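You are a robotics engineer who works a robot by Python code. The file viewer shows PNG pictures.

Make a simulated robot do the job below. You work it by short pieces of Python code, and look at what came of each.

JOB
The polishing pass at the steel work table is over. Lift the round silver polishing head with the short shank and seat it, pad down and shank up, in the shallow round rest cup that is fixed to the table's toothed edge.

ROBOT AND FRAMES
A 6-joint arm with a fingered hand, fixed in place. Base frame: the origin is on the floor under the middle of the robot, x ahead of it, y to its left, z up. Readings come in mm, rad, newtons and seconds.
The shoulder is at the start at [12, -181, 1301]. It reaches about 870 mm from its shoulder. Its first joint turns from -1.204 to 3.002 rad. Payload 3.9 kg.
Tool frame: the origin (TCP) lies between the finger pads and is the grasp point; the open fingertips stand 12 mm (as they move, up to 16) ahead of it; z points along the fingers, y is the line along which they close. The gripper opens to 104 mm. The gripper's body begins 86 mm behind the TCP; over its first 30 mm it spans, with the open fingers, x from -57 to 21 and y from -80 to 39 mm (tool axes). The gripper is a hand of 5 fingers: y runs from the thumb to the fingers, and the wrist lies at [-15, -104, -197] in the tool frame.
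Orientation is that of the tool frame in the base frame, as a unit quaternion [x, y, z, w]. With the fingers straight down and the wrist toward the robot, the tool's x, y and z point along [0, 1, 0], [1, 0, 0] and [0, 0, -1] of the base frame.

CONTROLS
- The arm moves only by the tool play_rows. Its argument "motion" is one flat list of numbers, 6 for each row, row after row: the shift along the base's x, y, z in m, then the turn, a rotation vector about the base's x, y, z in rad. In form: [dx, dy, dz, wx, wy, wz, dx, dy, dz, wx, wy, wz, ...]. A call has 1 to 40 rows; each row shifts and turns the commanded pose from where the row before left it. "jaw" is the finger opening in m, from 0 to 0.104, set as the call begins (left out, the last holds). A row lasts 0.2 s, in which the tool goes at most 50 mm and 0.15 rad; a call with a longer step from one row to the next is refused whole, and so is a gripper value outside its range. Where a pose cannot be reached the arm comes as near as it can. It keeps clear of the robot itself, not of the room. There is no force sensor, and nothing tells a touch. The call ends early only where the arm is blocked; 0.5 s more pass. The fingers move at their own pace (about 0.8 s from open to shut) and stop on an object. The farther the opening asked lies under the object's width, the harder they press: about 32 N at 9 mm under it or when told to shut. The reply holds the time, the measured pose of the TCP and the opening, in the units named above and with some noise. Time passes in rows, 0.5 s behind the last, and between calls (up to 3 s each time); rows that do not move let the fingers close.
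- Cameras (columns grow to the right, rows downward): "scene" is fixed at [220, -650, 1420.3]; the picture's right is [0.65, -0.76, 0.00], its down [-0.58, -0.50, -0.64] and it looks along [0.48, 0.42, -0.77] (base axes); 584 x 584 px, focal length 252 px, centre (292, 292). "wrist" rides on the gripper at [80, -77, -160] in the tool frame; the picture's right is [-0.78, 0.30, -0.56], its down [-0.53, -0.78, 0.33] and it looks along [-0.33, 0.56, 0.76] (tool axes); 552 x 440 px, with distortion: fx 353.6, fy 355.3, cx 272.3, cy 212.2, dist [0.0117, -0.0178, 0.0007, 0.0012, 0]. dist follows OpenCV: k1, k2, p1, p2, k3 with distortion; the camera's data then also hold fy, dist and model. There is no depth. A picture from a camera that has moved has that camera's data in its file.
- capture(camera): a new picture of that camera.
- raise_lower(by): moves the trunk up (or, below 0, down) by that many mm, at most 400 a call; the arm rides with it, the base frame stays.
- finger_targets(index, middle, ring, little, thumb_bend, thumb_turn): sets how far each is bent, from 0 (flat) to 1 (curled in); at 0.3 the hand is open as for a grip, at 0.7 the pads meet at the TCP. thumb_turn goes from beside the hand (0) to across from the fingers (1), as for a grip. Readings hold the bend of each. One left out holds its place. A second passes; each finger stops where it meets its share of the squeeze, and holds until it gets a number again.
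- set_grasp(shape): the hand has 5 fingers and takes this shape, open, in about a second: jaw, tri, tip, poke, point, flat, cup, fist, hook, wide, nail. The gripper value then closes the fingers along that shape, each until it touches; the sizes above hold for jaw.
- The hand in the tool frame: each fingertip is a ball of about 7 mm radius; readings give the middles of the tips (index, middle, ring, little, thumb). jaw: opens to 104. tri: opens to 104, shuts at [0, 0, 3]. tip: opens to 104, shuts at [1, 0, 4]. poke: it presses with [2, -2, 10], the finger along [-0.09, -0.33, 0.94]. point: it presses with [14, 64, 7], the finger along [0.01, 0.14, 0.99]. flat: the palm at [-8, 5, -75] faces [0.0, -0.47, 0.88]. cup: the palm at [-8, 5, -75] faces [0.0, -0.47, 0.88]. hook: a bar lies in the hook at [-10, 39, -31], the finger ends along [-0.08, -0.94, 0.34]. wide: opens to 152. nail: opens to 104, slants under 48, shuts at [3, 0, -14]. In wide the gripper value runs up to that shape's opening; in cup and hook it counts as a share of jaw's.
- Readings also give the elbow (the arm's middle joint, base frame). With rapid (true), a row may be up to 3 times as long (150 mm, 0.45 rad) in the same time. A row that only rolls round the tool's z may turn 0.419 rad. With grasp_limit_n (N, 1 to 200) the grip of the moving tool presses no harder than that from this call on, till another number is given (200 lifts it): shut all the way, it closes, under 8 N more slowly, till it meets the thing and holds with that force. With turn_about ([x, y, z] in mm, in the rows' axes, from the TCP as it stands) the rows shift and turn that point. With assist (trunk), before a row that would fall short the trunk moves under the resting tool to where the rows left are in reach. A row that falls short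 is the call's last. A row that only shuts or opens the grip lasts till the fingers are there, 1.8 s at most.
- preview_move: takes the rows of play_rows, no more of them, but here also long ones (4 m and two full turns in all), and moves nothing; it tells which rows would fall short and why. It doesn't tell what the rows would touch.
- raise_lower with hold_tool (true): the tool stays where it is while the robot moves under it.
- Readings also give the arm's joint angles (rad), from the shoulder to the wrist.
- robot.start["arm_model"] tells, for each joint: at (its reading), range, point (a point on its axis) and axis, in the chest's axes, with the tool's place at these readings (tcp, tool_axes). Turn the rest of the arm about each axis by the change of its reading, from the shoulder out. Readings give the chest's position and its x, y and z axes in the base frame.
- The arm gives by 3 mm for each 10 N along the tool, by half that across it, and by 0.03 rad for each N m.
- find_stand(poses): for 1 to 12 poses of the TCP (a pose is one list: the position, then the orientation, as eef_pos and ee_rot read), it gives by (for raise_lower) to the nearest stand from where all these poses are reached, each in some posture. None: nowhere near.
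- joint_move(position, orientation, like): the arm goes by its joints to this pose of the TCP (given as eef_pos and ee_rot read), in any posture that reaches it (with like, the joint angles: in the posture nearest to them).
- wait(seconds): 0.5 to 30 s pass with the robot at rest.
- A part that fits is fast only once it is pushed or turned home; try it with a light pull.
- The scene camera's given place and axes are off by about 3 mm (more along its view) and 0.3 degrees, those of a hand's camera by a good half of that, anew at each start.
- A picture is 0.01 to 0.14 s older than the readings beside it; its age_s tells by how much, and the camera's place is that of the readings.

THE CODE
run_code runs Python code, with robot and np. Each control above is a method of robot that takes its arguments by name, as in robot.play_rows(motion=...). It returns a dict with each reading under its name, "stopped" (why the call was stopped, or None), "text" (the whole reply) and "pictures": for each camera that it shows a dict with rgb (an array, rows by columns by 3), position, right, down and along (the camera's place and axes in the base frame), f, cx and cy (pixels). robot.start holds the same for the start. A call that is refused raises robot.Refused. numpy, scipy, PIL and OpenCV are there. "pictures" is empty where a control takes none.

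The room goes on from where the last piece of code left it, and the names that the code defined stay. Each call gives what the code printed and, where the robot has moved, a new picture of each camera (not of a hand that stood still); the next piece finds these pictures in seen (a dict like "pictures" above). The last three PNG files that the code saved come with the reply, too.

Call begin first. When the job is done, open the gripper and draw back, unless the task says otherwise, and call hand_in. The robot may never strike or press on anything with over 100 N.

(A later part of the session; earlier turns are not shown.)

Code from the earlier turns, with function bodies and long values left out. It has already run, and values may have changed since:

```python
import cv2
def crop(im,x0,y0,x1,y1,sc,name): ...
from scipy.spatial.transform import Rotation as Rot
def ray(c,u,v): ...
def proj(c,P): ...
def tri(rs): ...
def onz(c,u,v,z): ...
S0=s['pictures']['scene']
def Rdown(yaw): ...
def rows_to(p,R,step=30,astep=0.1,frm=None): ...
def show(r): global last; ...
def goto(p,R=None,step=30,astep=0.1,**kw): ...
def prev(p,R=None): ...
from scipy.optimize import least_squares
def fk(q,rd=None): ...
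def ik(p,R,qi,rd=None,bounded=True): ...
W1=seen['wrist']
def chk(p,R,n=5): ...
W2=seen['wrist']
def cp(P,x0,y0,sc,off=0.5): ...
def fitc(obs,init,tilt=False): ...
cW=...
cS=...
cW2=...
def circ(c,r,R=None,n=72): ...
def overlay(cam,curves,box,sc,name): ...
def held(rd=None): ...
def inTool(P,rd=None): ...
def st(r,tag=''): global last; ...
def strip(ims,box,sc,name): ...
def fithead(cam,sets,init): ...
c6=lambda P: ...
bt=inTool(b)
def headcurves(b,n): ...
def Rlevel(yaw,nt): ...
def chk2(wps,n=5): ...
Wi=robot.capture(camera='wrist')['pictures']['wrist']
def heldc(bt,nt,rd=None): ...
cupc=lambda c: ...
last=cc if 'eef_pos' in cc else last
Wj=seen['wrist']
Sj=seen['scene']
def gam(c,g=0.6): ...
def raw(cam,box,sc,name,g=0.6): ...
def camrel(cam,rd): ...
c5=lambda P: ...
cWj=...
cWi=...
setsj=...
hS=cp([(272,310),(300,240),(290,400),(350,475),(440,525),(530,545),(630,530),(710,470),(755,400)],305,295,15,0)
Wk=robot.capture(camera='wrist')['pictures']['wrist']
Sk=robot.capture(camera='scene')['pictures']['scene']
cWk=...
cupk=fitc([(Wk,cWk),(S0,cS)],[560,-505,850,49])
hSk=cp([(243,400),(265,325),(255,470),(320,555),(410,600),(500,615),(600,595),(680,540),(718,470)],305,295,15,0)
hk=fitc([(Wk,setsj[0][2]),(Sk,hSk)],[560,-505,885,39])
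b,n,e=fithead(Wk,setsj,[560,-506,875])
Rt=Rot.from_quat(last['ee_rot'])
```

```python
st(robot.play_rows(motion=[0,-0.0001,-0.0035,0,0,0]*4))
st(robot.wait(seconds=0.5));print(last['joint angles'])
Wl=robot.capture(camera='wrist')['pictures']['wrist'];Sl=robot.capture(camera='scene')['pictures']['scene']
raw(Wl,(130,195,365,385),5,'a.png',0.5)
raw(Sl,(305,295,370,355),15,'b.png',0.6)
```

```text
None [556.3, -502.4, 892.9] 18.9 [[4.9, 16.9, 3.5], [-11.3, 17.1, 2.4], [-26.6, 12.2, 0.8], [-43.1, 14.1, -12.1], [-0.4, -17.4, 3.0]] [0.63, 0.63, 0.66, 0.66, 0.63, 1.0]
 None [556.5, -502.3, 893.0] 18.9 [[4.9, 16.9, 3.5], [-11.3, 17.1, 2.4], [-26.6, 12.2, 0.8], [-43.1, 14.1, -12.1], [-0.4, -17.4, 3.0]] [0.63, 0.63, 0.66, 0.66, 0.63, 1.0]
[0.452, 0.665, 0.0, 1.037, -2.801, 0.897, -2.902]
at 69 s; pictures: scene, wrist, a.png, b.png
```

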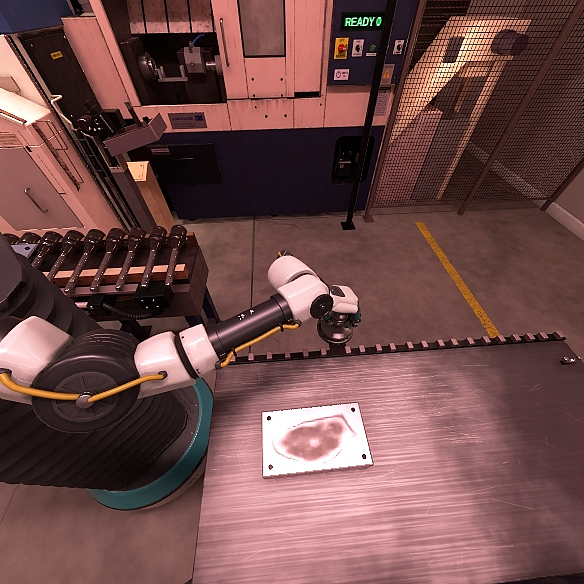

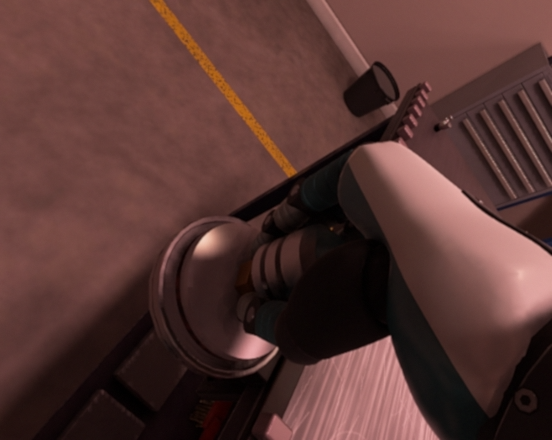

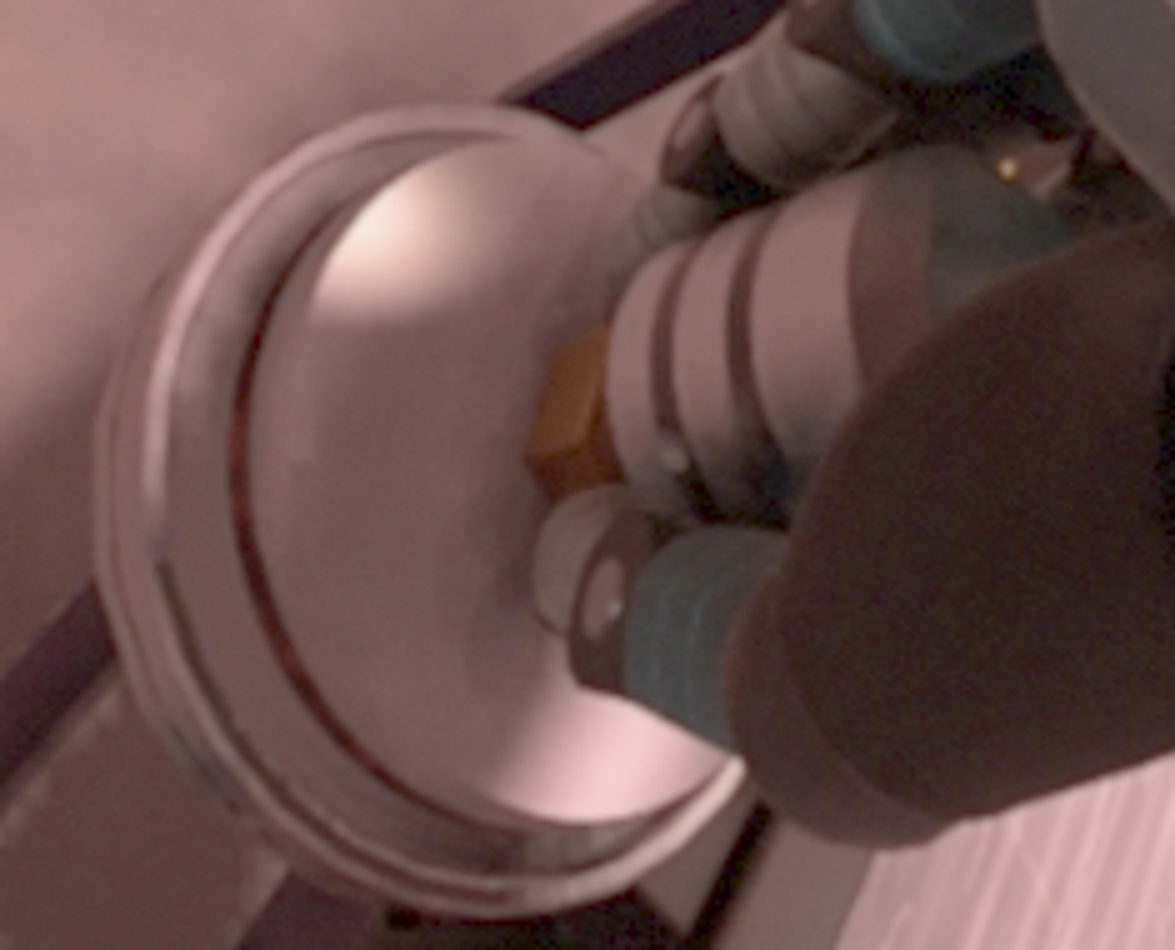

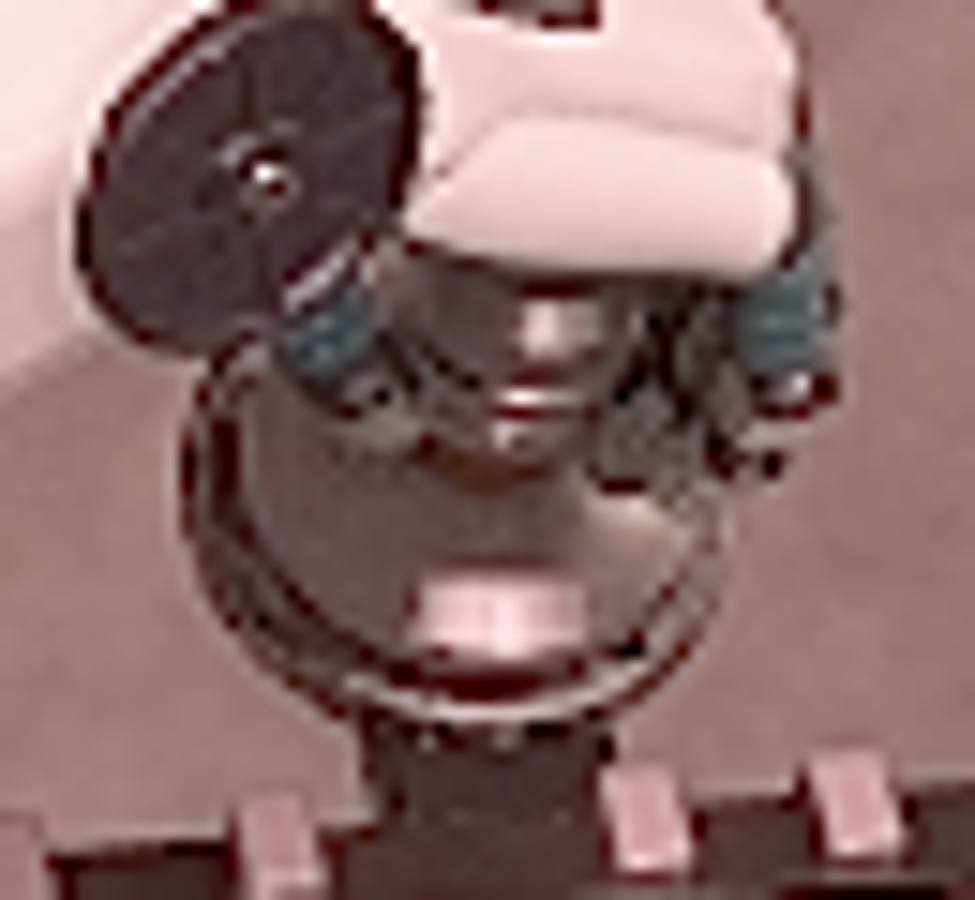

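```python
def track(A,B,box,m=12):
    x0,y0,x1,y1=box
    g=lambda c:cv2.resize(cv2.GaussianBlur(c['rgb'].astype(np.float32).mean(2),(0,0),0.8),None,fx=4,fy=4,interpolation=cv2.INTER_CUBIC)
    a=g(A)[4*y0:4*y1,4*x0:4*x1];b=g(B)[4*(y0-m):4*(y1+m),4*(x0-m):4*(x1+m)]
    r=cv2.matchTemplate(b,a,cv2.TM_CCOEFF_NORMED);j,i=np.unravel_index(r.argmax(),r.shape)
    return (i/4-m,j/4-m,round(float(r.max()),2))
HB=(252,250,300,285);CB=(150,235,180,300)
print(track(Wk,Wl,HB))
seq=[Wl]
for i in range(3):
    st(robot.play_rows(motion=[0,0,-0.002,0,0,0,0,0,0,0,0,0]))
    w=robot.capture(camera='wrist')['pictures']['wrist'];seq.append(w)
    h=track(Wl,w,HB);print('head',h,'cup',track(Wl,w,CB))
    if h[0]>1.5:break
raw(w,(130,195,365,385),5,'a.png',0.5)
raw(robot.capture(camera='scene')['pictures']['scene'],(305,295,370,355),15,'b.png',0.6)
```

```text
(np.float64(1.0), np.float64(0.0), 1.0)
 None [556.9, -502.8, 890.9] 18.9 [[4.9, 16.9, 3.5], [-11.3, 17.1, 2.4], [-26.6, 12.2, 0.8], [-43.1, 14.1, -12.1], [-0.4, -17.4, 3.0]] [0.63, 0.63, 0.66, 0.66, 0.63, 1.0]
head (np.float64(0.0), np.float64(0.0), 1.0) cup (np.float64(1.25), np.float64(0.0), 0.98)
 None [557.1, -503.3, 889.8] 19.7 [[6.7, 15.5, 3.5], [-11.3, 17.1, 2.4], [-26.6, 12.2, 0.8], [-43.1, 14.1, -12.1], [0.2, -16.7, 2.7]] [0.64, 0.63, 0.66, 0.66, 0.63, 1.0]
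head (np.float64(-2.25), np.float64(-0.5), 0.99) cup (np.float64(3.25), np.float64(-2.0), 0.93)
 None [557.0, -503.1, 888.6] 19.8 [[5.9, 15.8, 3.3], [-11.3, 17.1, 2.4], [-26.6, 12.2, 0.8], [-43.1, 14.1, -12.1], [0.2, -16.7, 2.7]] [0.64, 0.63, 0.66, 0.66, 0.63, 1.0]
head (np.float64(-2.25), np.float64(0.25), 0.97) cup (np.float64(5.25), np.float64(-2.25), 0.9)
at 71 s; pictures: scene, wrist, a.png, b.png
```

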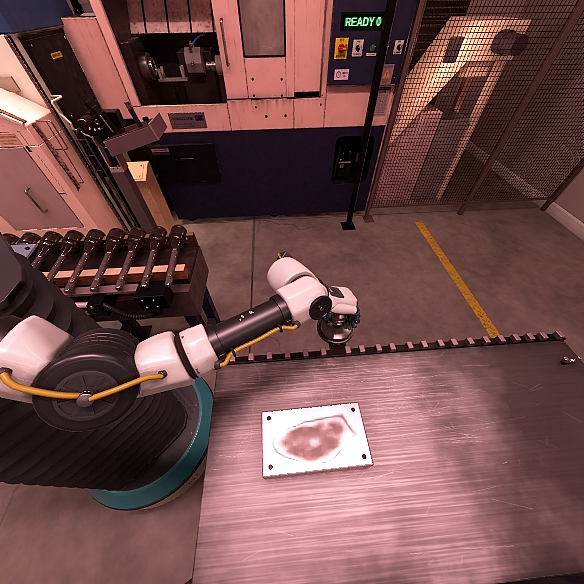

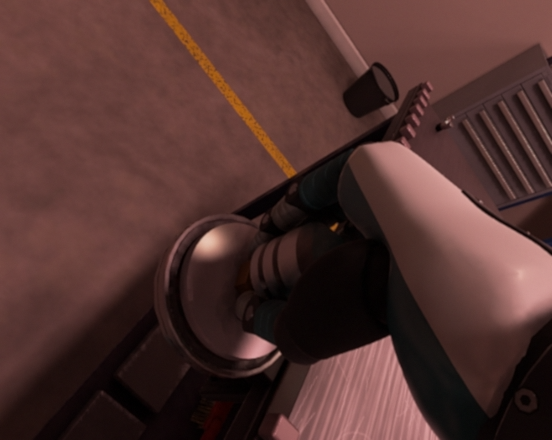

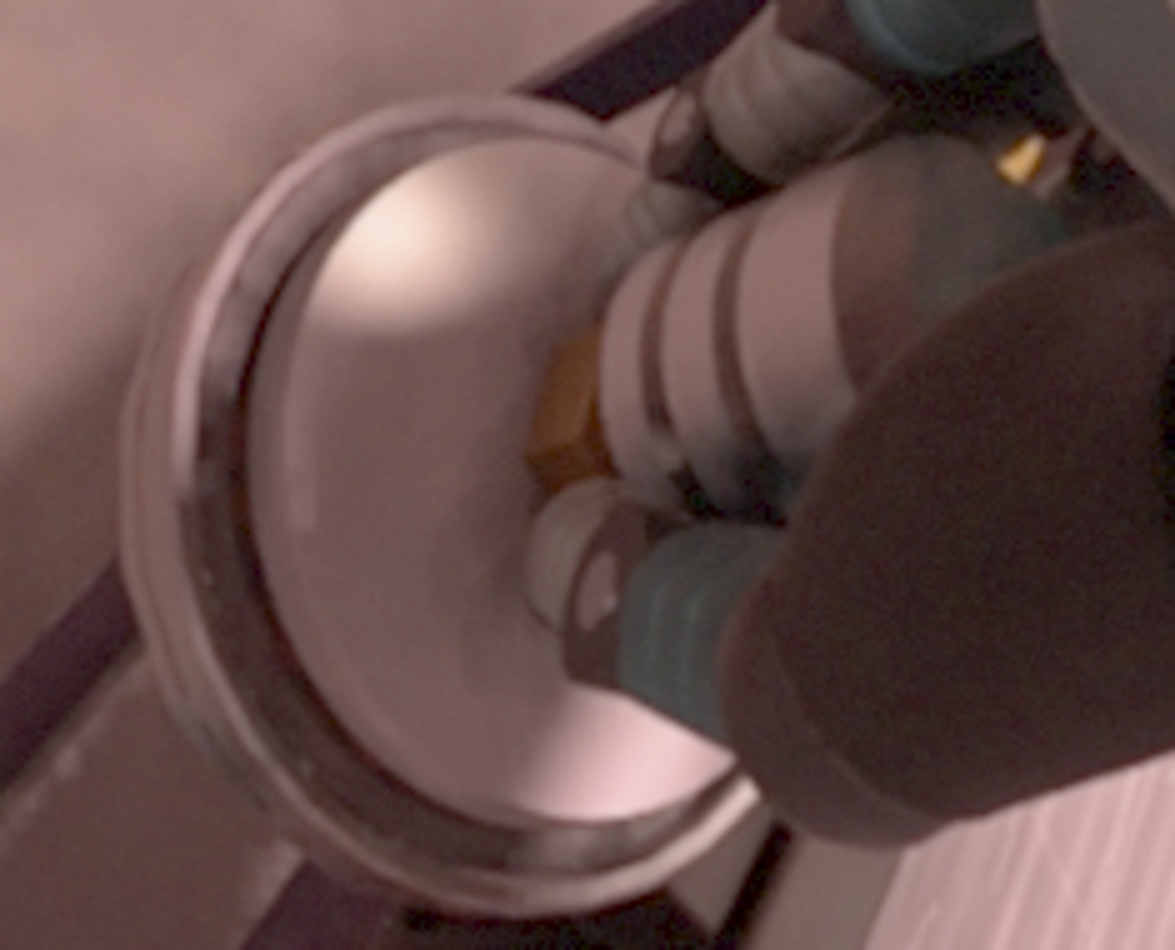

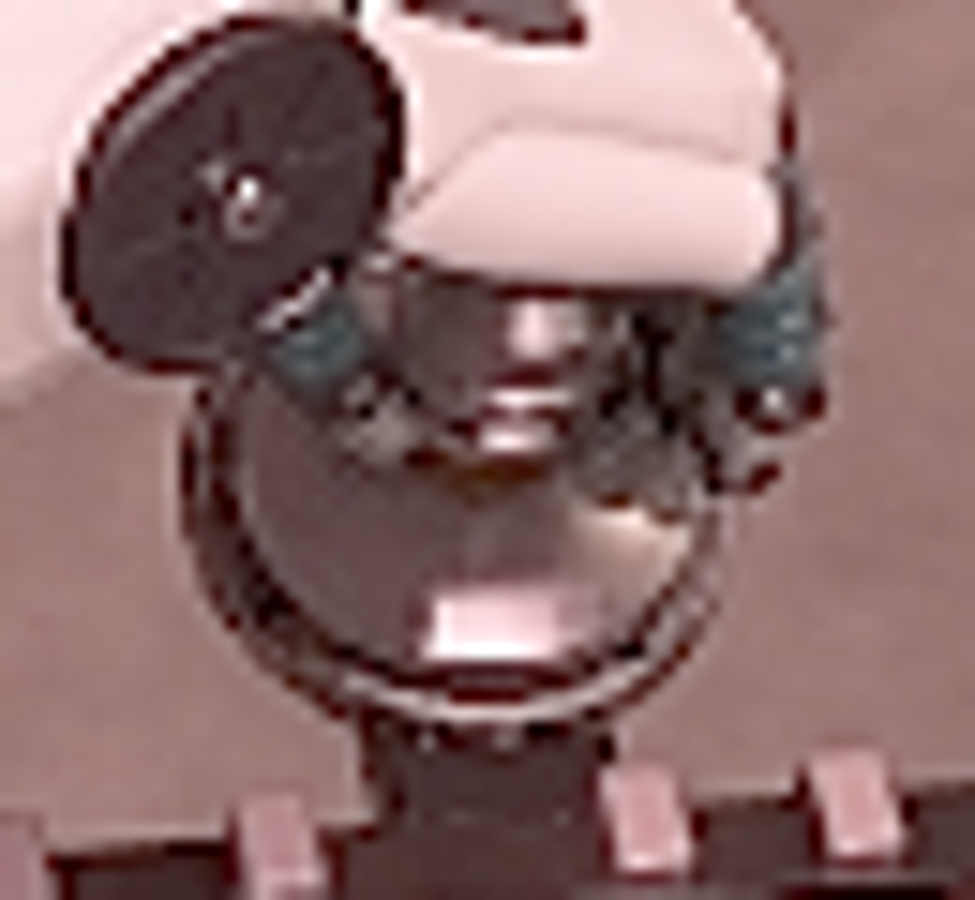

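```python
for j in (0.021,0.027,0.036,0.05,0.075):
    st(robot.play_rows(motion=[0]*12,jaw=j),j)
w=robot.capture(camera='wrist')['pictures']['wrist']
raw(w,(130,195,365,385),5,'a.png',0.5)
raw(robot.capture(camera='scene')['pictures']['scene'],(305,295,370,355),15,'b.png',0.6)
```

```text
0.021 None [556.1, -502.8, 887.3] 23.7 [[6.7, 17.9, 4.0], [-11.3, 19.3, 3.7], [-26.0, 14.1, 1.3], [-42.7, 15.8, -11.7], [0.0, -18.4, 2.9]] [0.62, 0.6, 0.65, 0.65, 0.62, 1.0]
0.027 None [556.1, -503.0, 886.9] 28.0 [[5.7, 19.9, 4.9], [-10.4, 21.0, 3.8], [-26.3, 22.3, 0.7], [-42.4, 22.9, -12.2], [-0.1, -21.1, 2.9]] [0.6, 0.6, 0.59, 0.59, 0.59, 1.0]
0.036 None [556.0, -503.0, 887.0] 37.0 [[6.3, 25.9, 4.9], [-11.1, 25.2, 2.3], [-26.8, 25.7, 0.9], [-42.2, 28.4, -12.2], [0.4, -26.5, 3.2]] [0.57, 0.57, 0.56, 0.56, 0.55, 1.0]
0.05 None [556.1, -503.0, 887.0] 49.6 [[6.6, 32.2, 4.1], [-10.8, 31.9, 3.7], [-28.1, 32.9, 0.5], [-42.0, 35.0, -12.3], [0.1, -32.8, 3.2]] [0.51, 0.51, 0.51, 0.5, 0.5, 1.0]
0.075 None [556.1, -503.0, 887.0] 72.8 [[5.2, 43.5, 4.3], [-10.0, 44.1, 3.7], [-28.2, 44.7, 0.3], [-43.9, 46.2, -13.6], [-1.7, -46.4, 3.7]] [0.41, 0.41, 0.41, 0.42, 0.42, 0.99]
at 76 s; pictures: scene, wrist, a.png, b.png
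```

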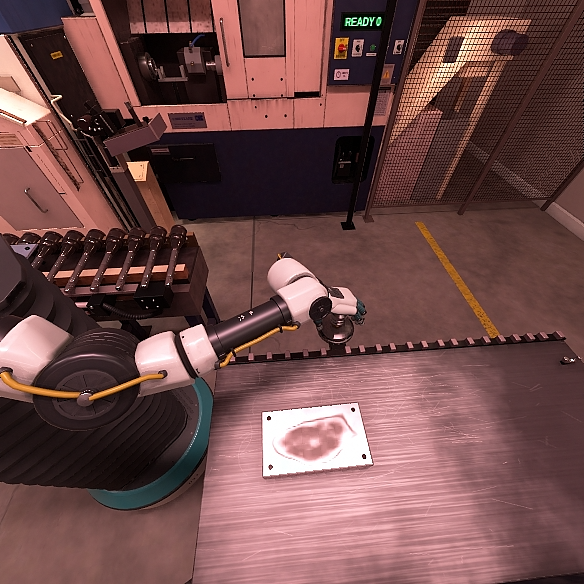

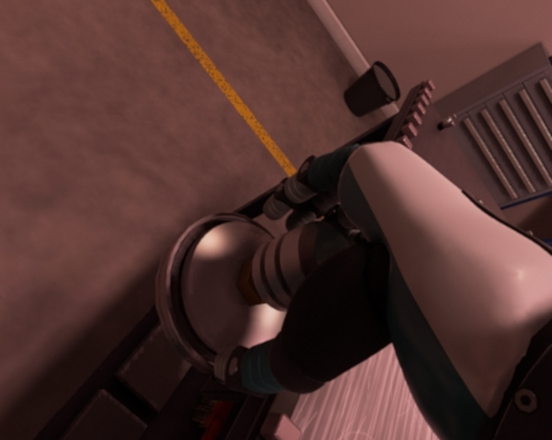

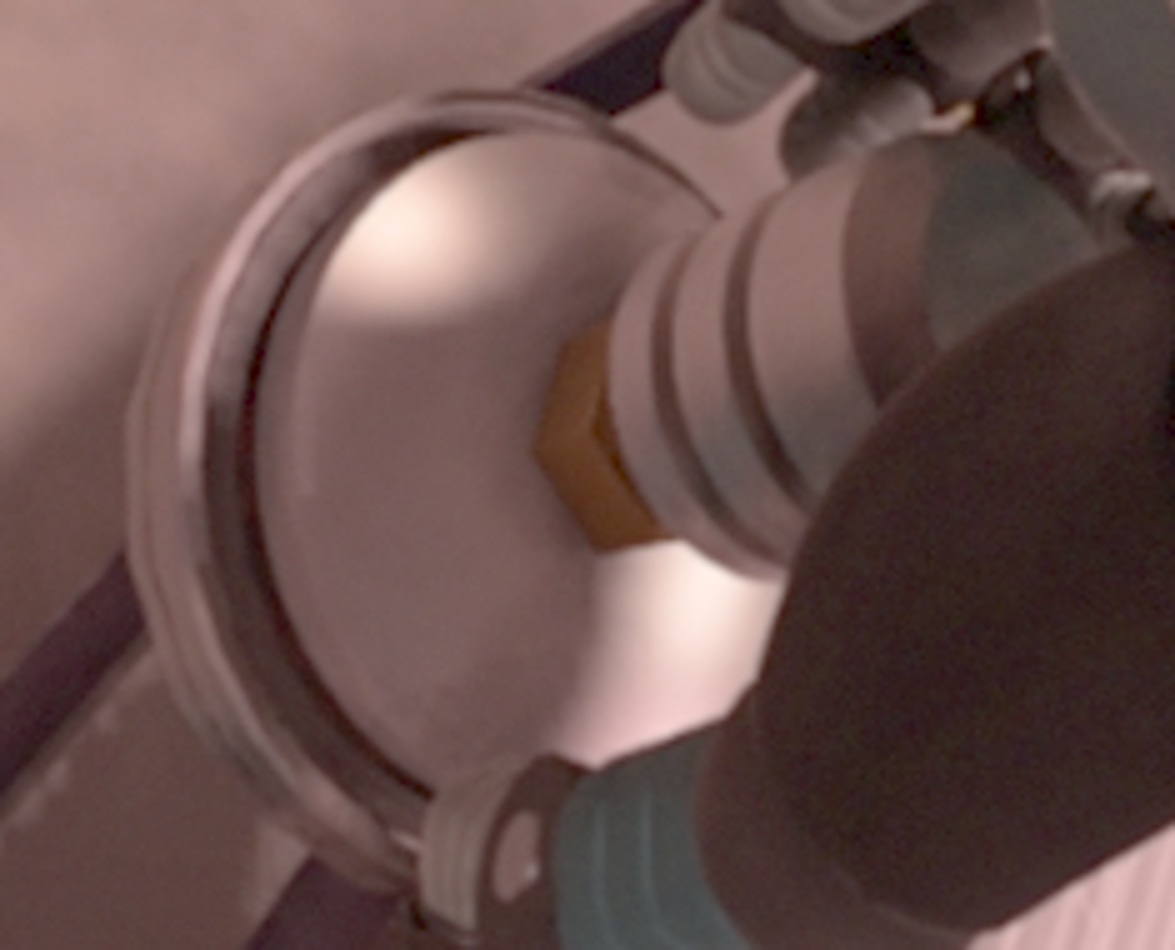

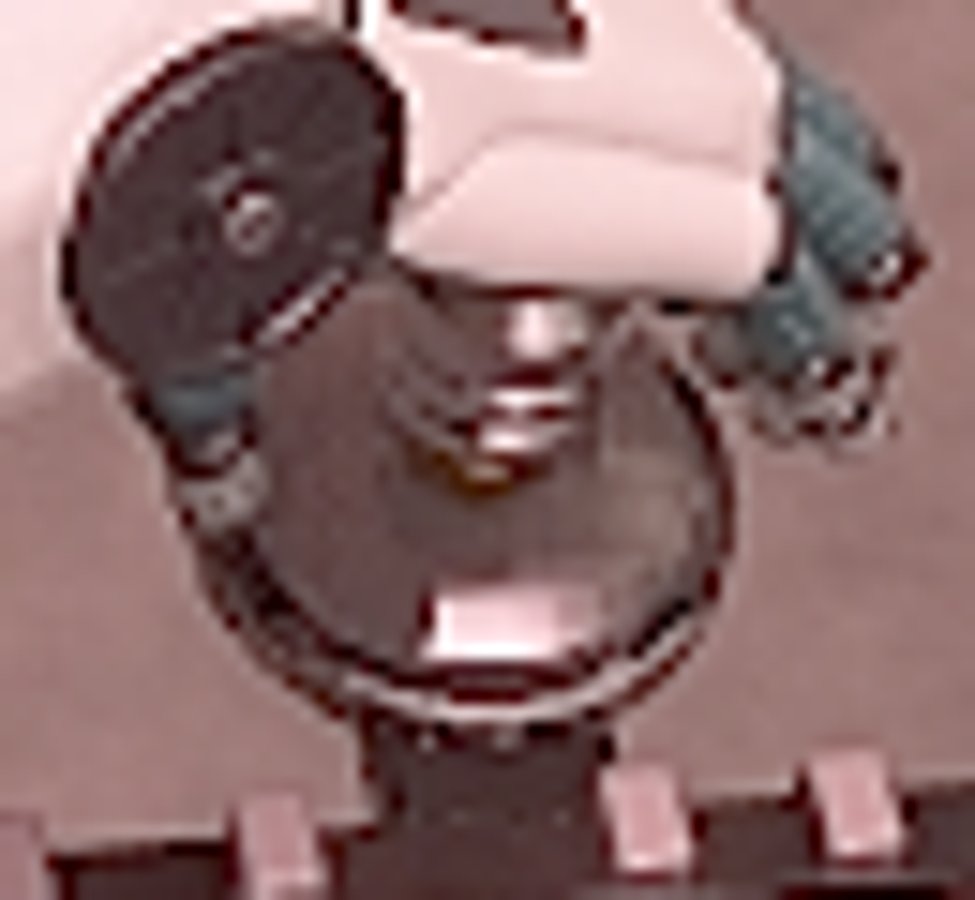

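```python
st(robot.play_rows(motion=[0]*6+[0,0,0.012,0,0,0]*10,jaw=0.1))
Rv=Rdown(-35);pv=np.array([478,-520,1026.])
chk(pv,Rv,3)
r=goto(pv,Rv,step=20)
st(robot.wait(seconds=2))
Wm=robot.capture(camera='wrist')['pictures']['wrist'];Sm=robot.capture(camera='scene')['pictures']['scene']
raw(Wm,(60,150,230,310),6,'a.png',0.8)
raw(Sm,(300,285,375,355),13,'b.png',0.7)
```

```text
None [556.1, -502.9, 1004.0] 96.4 [[6.9, 55.7, 4.3], [-10.6, 56.6, 4.3], [-28.1, 58.1, -0.1], [-43.0, 55.3, -17.9], [-0.1, -57.3, 2.1]] [0.32, 0.31, 0.31, 0.32, 0.34, 0.97]
0.33 [ 0.43  0.87  0.    1.34 -2.63  1.21 -2.79] 0.0 elbow [ 126. -434. 1159.] wrist [ 430. -453. 1204.]
0.67 [ 0.35  0.96  0.    1.4  -2.53  1.22 -2.71] 0.0 elbow [ 103. -454. 1174.] wrist [ 407. -462. 1214.]
1.0 [ 0.26  1.08  0.    1.45 -2.41  1.2  -2.61] 0.0 elbow [  78. -473. 1197.] wrist [ 384. -472. 1223.]
{'stopped': None, 'clock': 81.5, 'eef_pos': [477.5, -520.5, 1029.9], 'ee_rot': [0.887, 0.461, 0.002, 0.0], 'grip_width': 96.4, 'joint angles': [0.253, 1.089, 0.0, 1.477, -2.403, 1.216, -2.588], 'elbow': [78.0, -476.5, 1199.9], 'bend': [0.32, 0.31, 0.31, 0.32, 0.34, 0.97]}
 None [477.1, -520.9, 1029.8] 96.4 [[6.9, 55.7, 4.3], [-10.6, 56.6, 4.3], [-28.1, 58.1, -0.1], [-43.0, 55.3, -17.9], [-0.1, -57.3, 2.1]] [0.32, 0.31, 0.31, 0.32, 0.34, 0.97]
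at 84 s; pictures: scene, wrist, a.png, b.png
```

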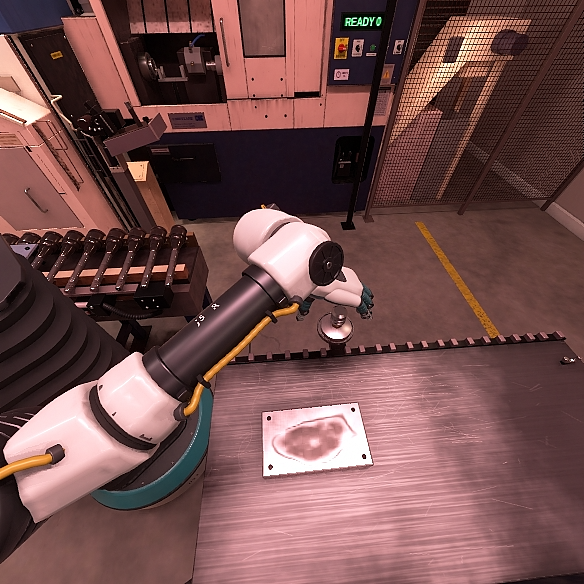

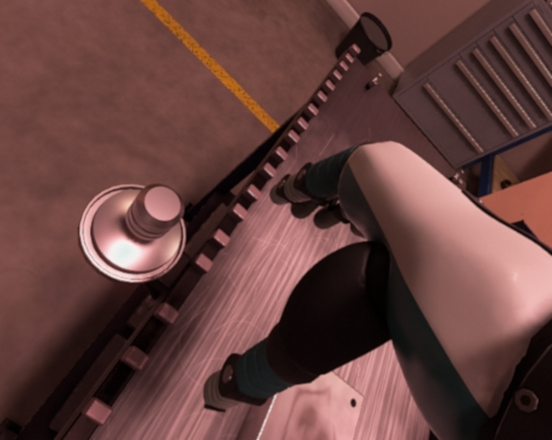

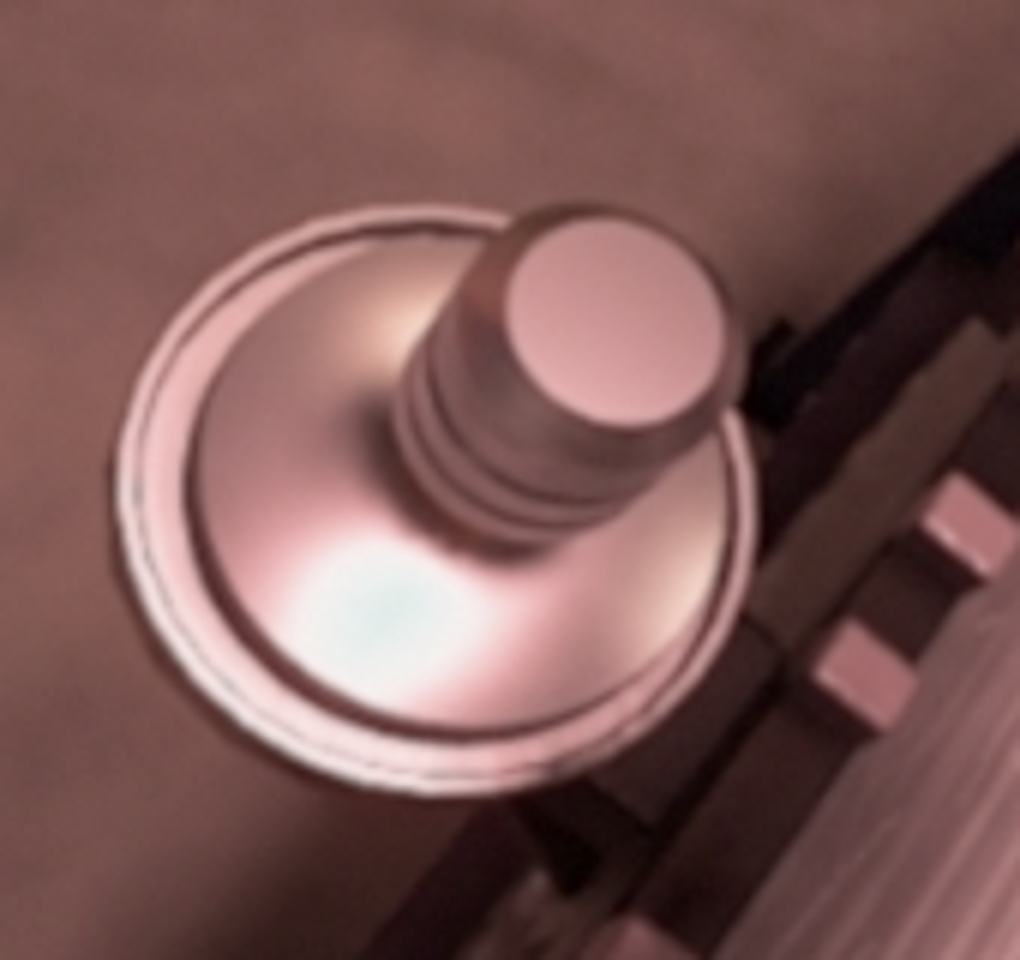

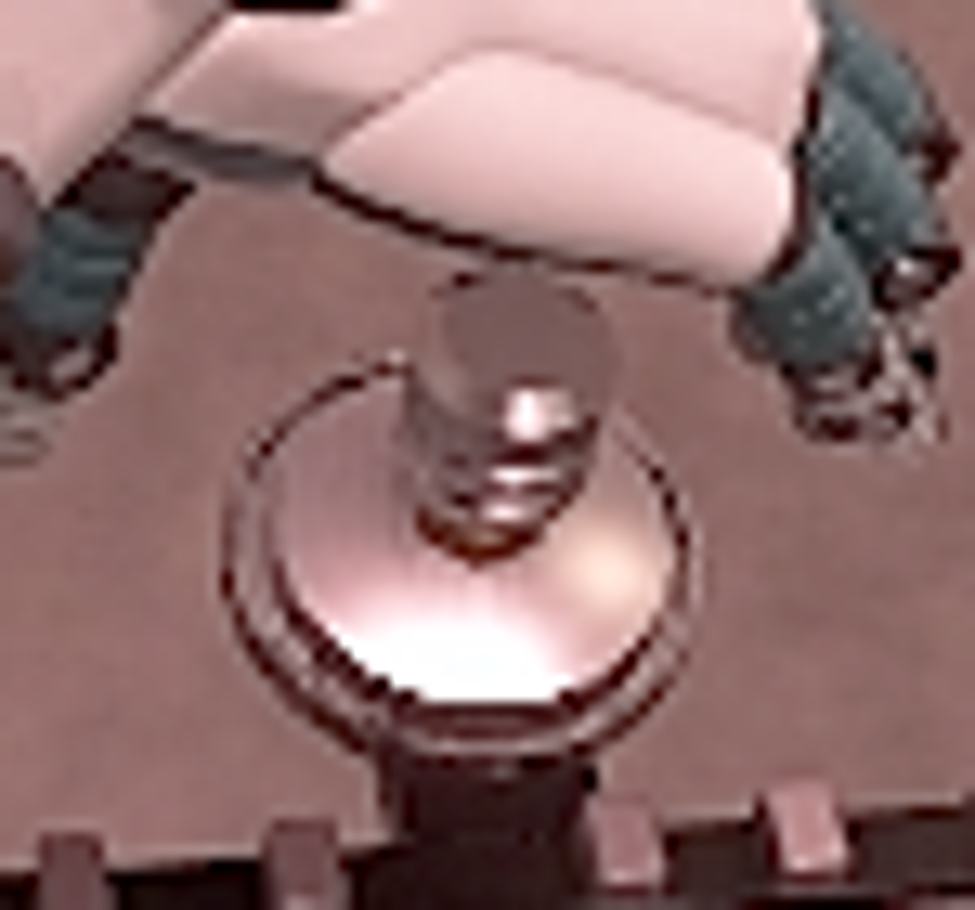

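```python
cm=lambda P:cp(P,60,150,6)
cupm=fitc([(Wm,cm([(116,490),(140,380),(210,280),(310,222),(420,203),(500,213),(745,420),(762,510),(735,630),(660,725),(560,782),(450,797),(330,772),(220,700),(145,600)])),(S0,cS)],[558,-507,857,49]);print('cup',cupm)
dm=cm([(200,470),(220,370),(280,290),(380,237),(470,237),(725,450),(725,540),(680,640),(590,705),(480,728),(370,708),(270,645),(215,555)])
tm=cm([(507,305),(535,243),(600,217),(680,245),(724,330),(700,398),(630,427),(550,395)])
d=fitc([(Wm,dm),(Sm,cp([(275,530),(300,600),(380,675),(490,702),(590,678),(660,610),(672,530)],300,285,13,0))],[558,-507,866,39.4]);print('disc',d)
t=fitc([(Wm,tm),(Sm,cp([(440,325),(470,287),(530,275),(590,305),(612,350),(585,385),(520,392),(465,370)],300,285,13,0))],[558,-507,934,14.5]);print('top',t)
v=t[0][:3]-d[0][:3];print('tilt',np.degrees(np.arctan2(np.hypot(*v[:2]),v[2])),'offset',d[0][:2]-cupm[0][:2],'pad z',d[0][2]-12.4)
```

```text
cup (array([ 559.84, -507.62,  854.65,   48.69]), np.float64(0.49617811395896744))
disc (array([ 560.25, -508.16,  863.01,   40.08]), np.float64(0.666586182853918))
top (array([ 561.31, -509.2 ,  927.69,   14.62]), np.float64(0.8690718975724688))
tilt 1.3090639262711148 offset [ 0.41 -0.54] pad z 850.6077880529697
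at 84 s; pictures: none, as the robot has not moved
```

Request:
hand_in()

```text
Handed in.
```

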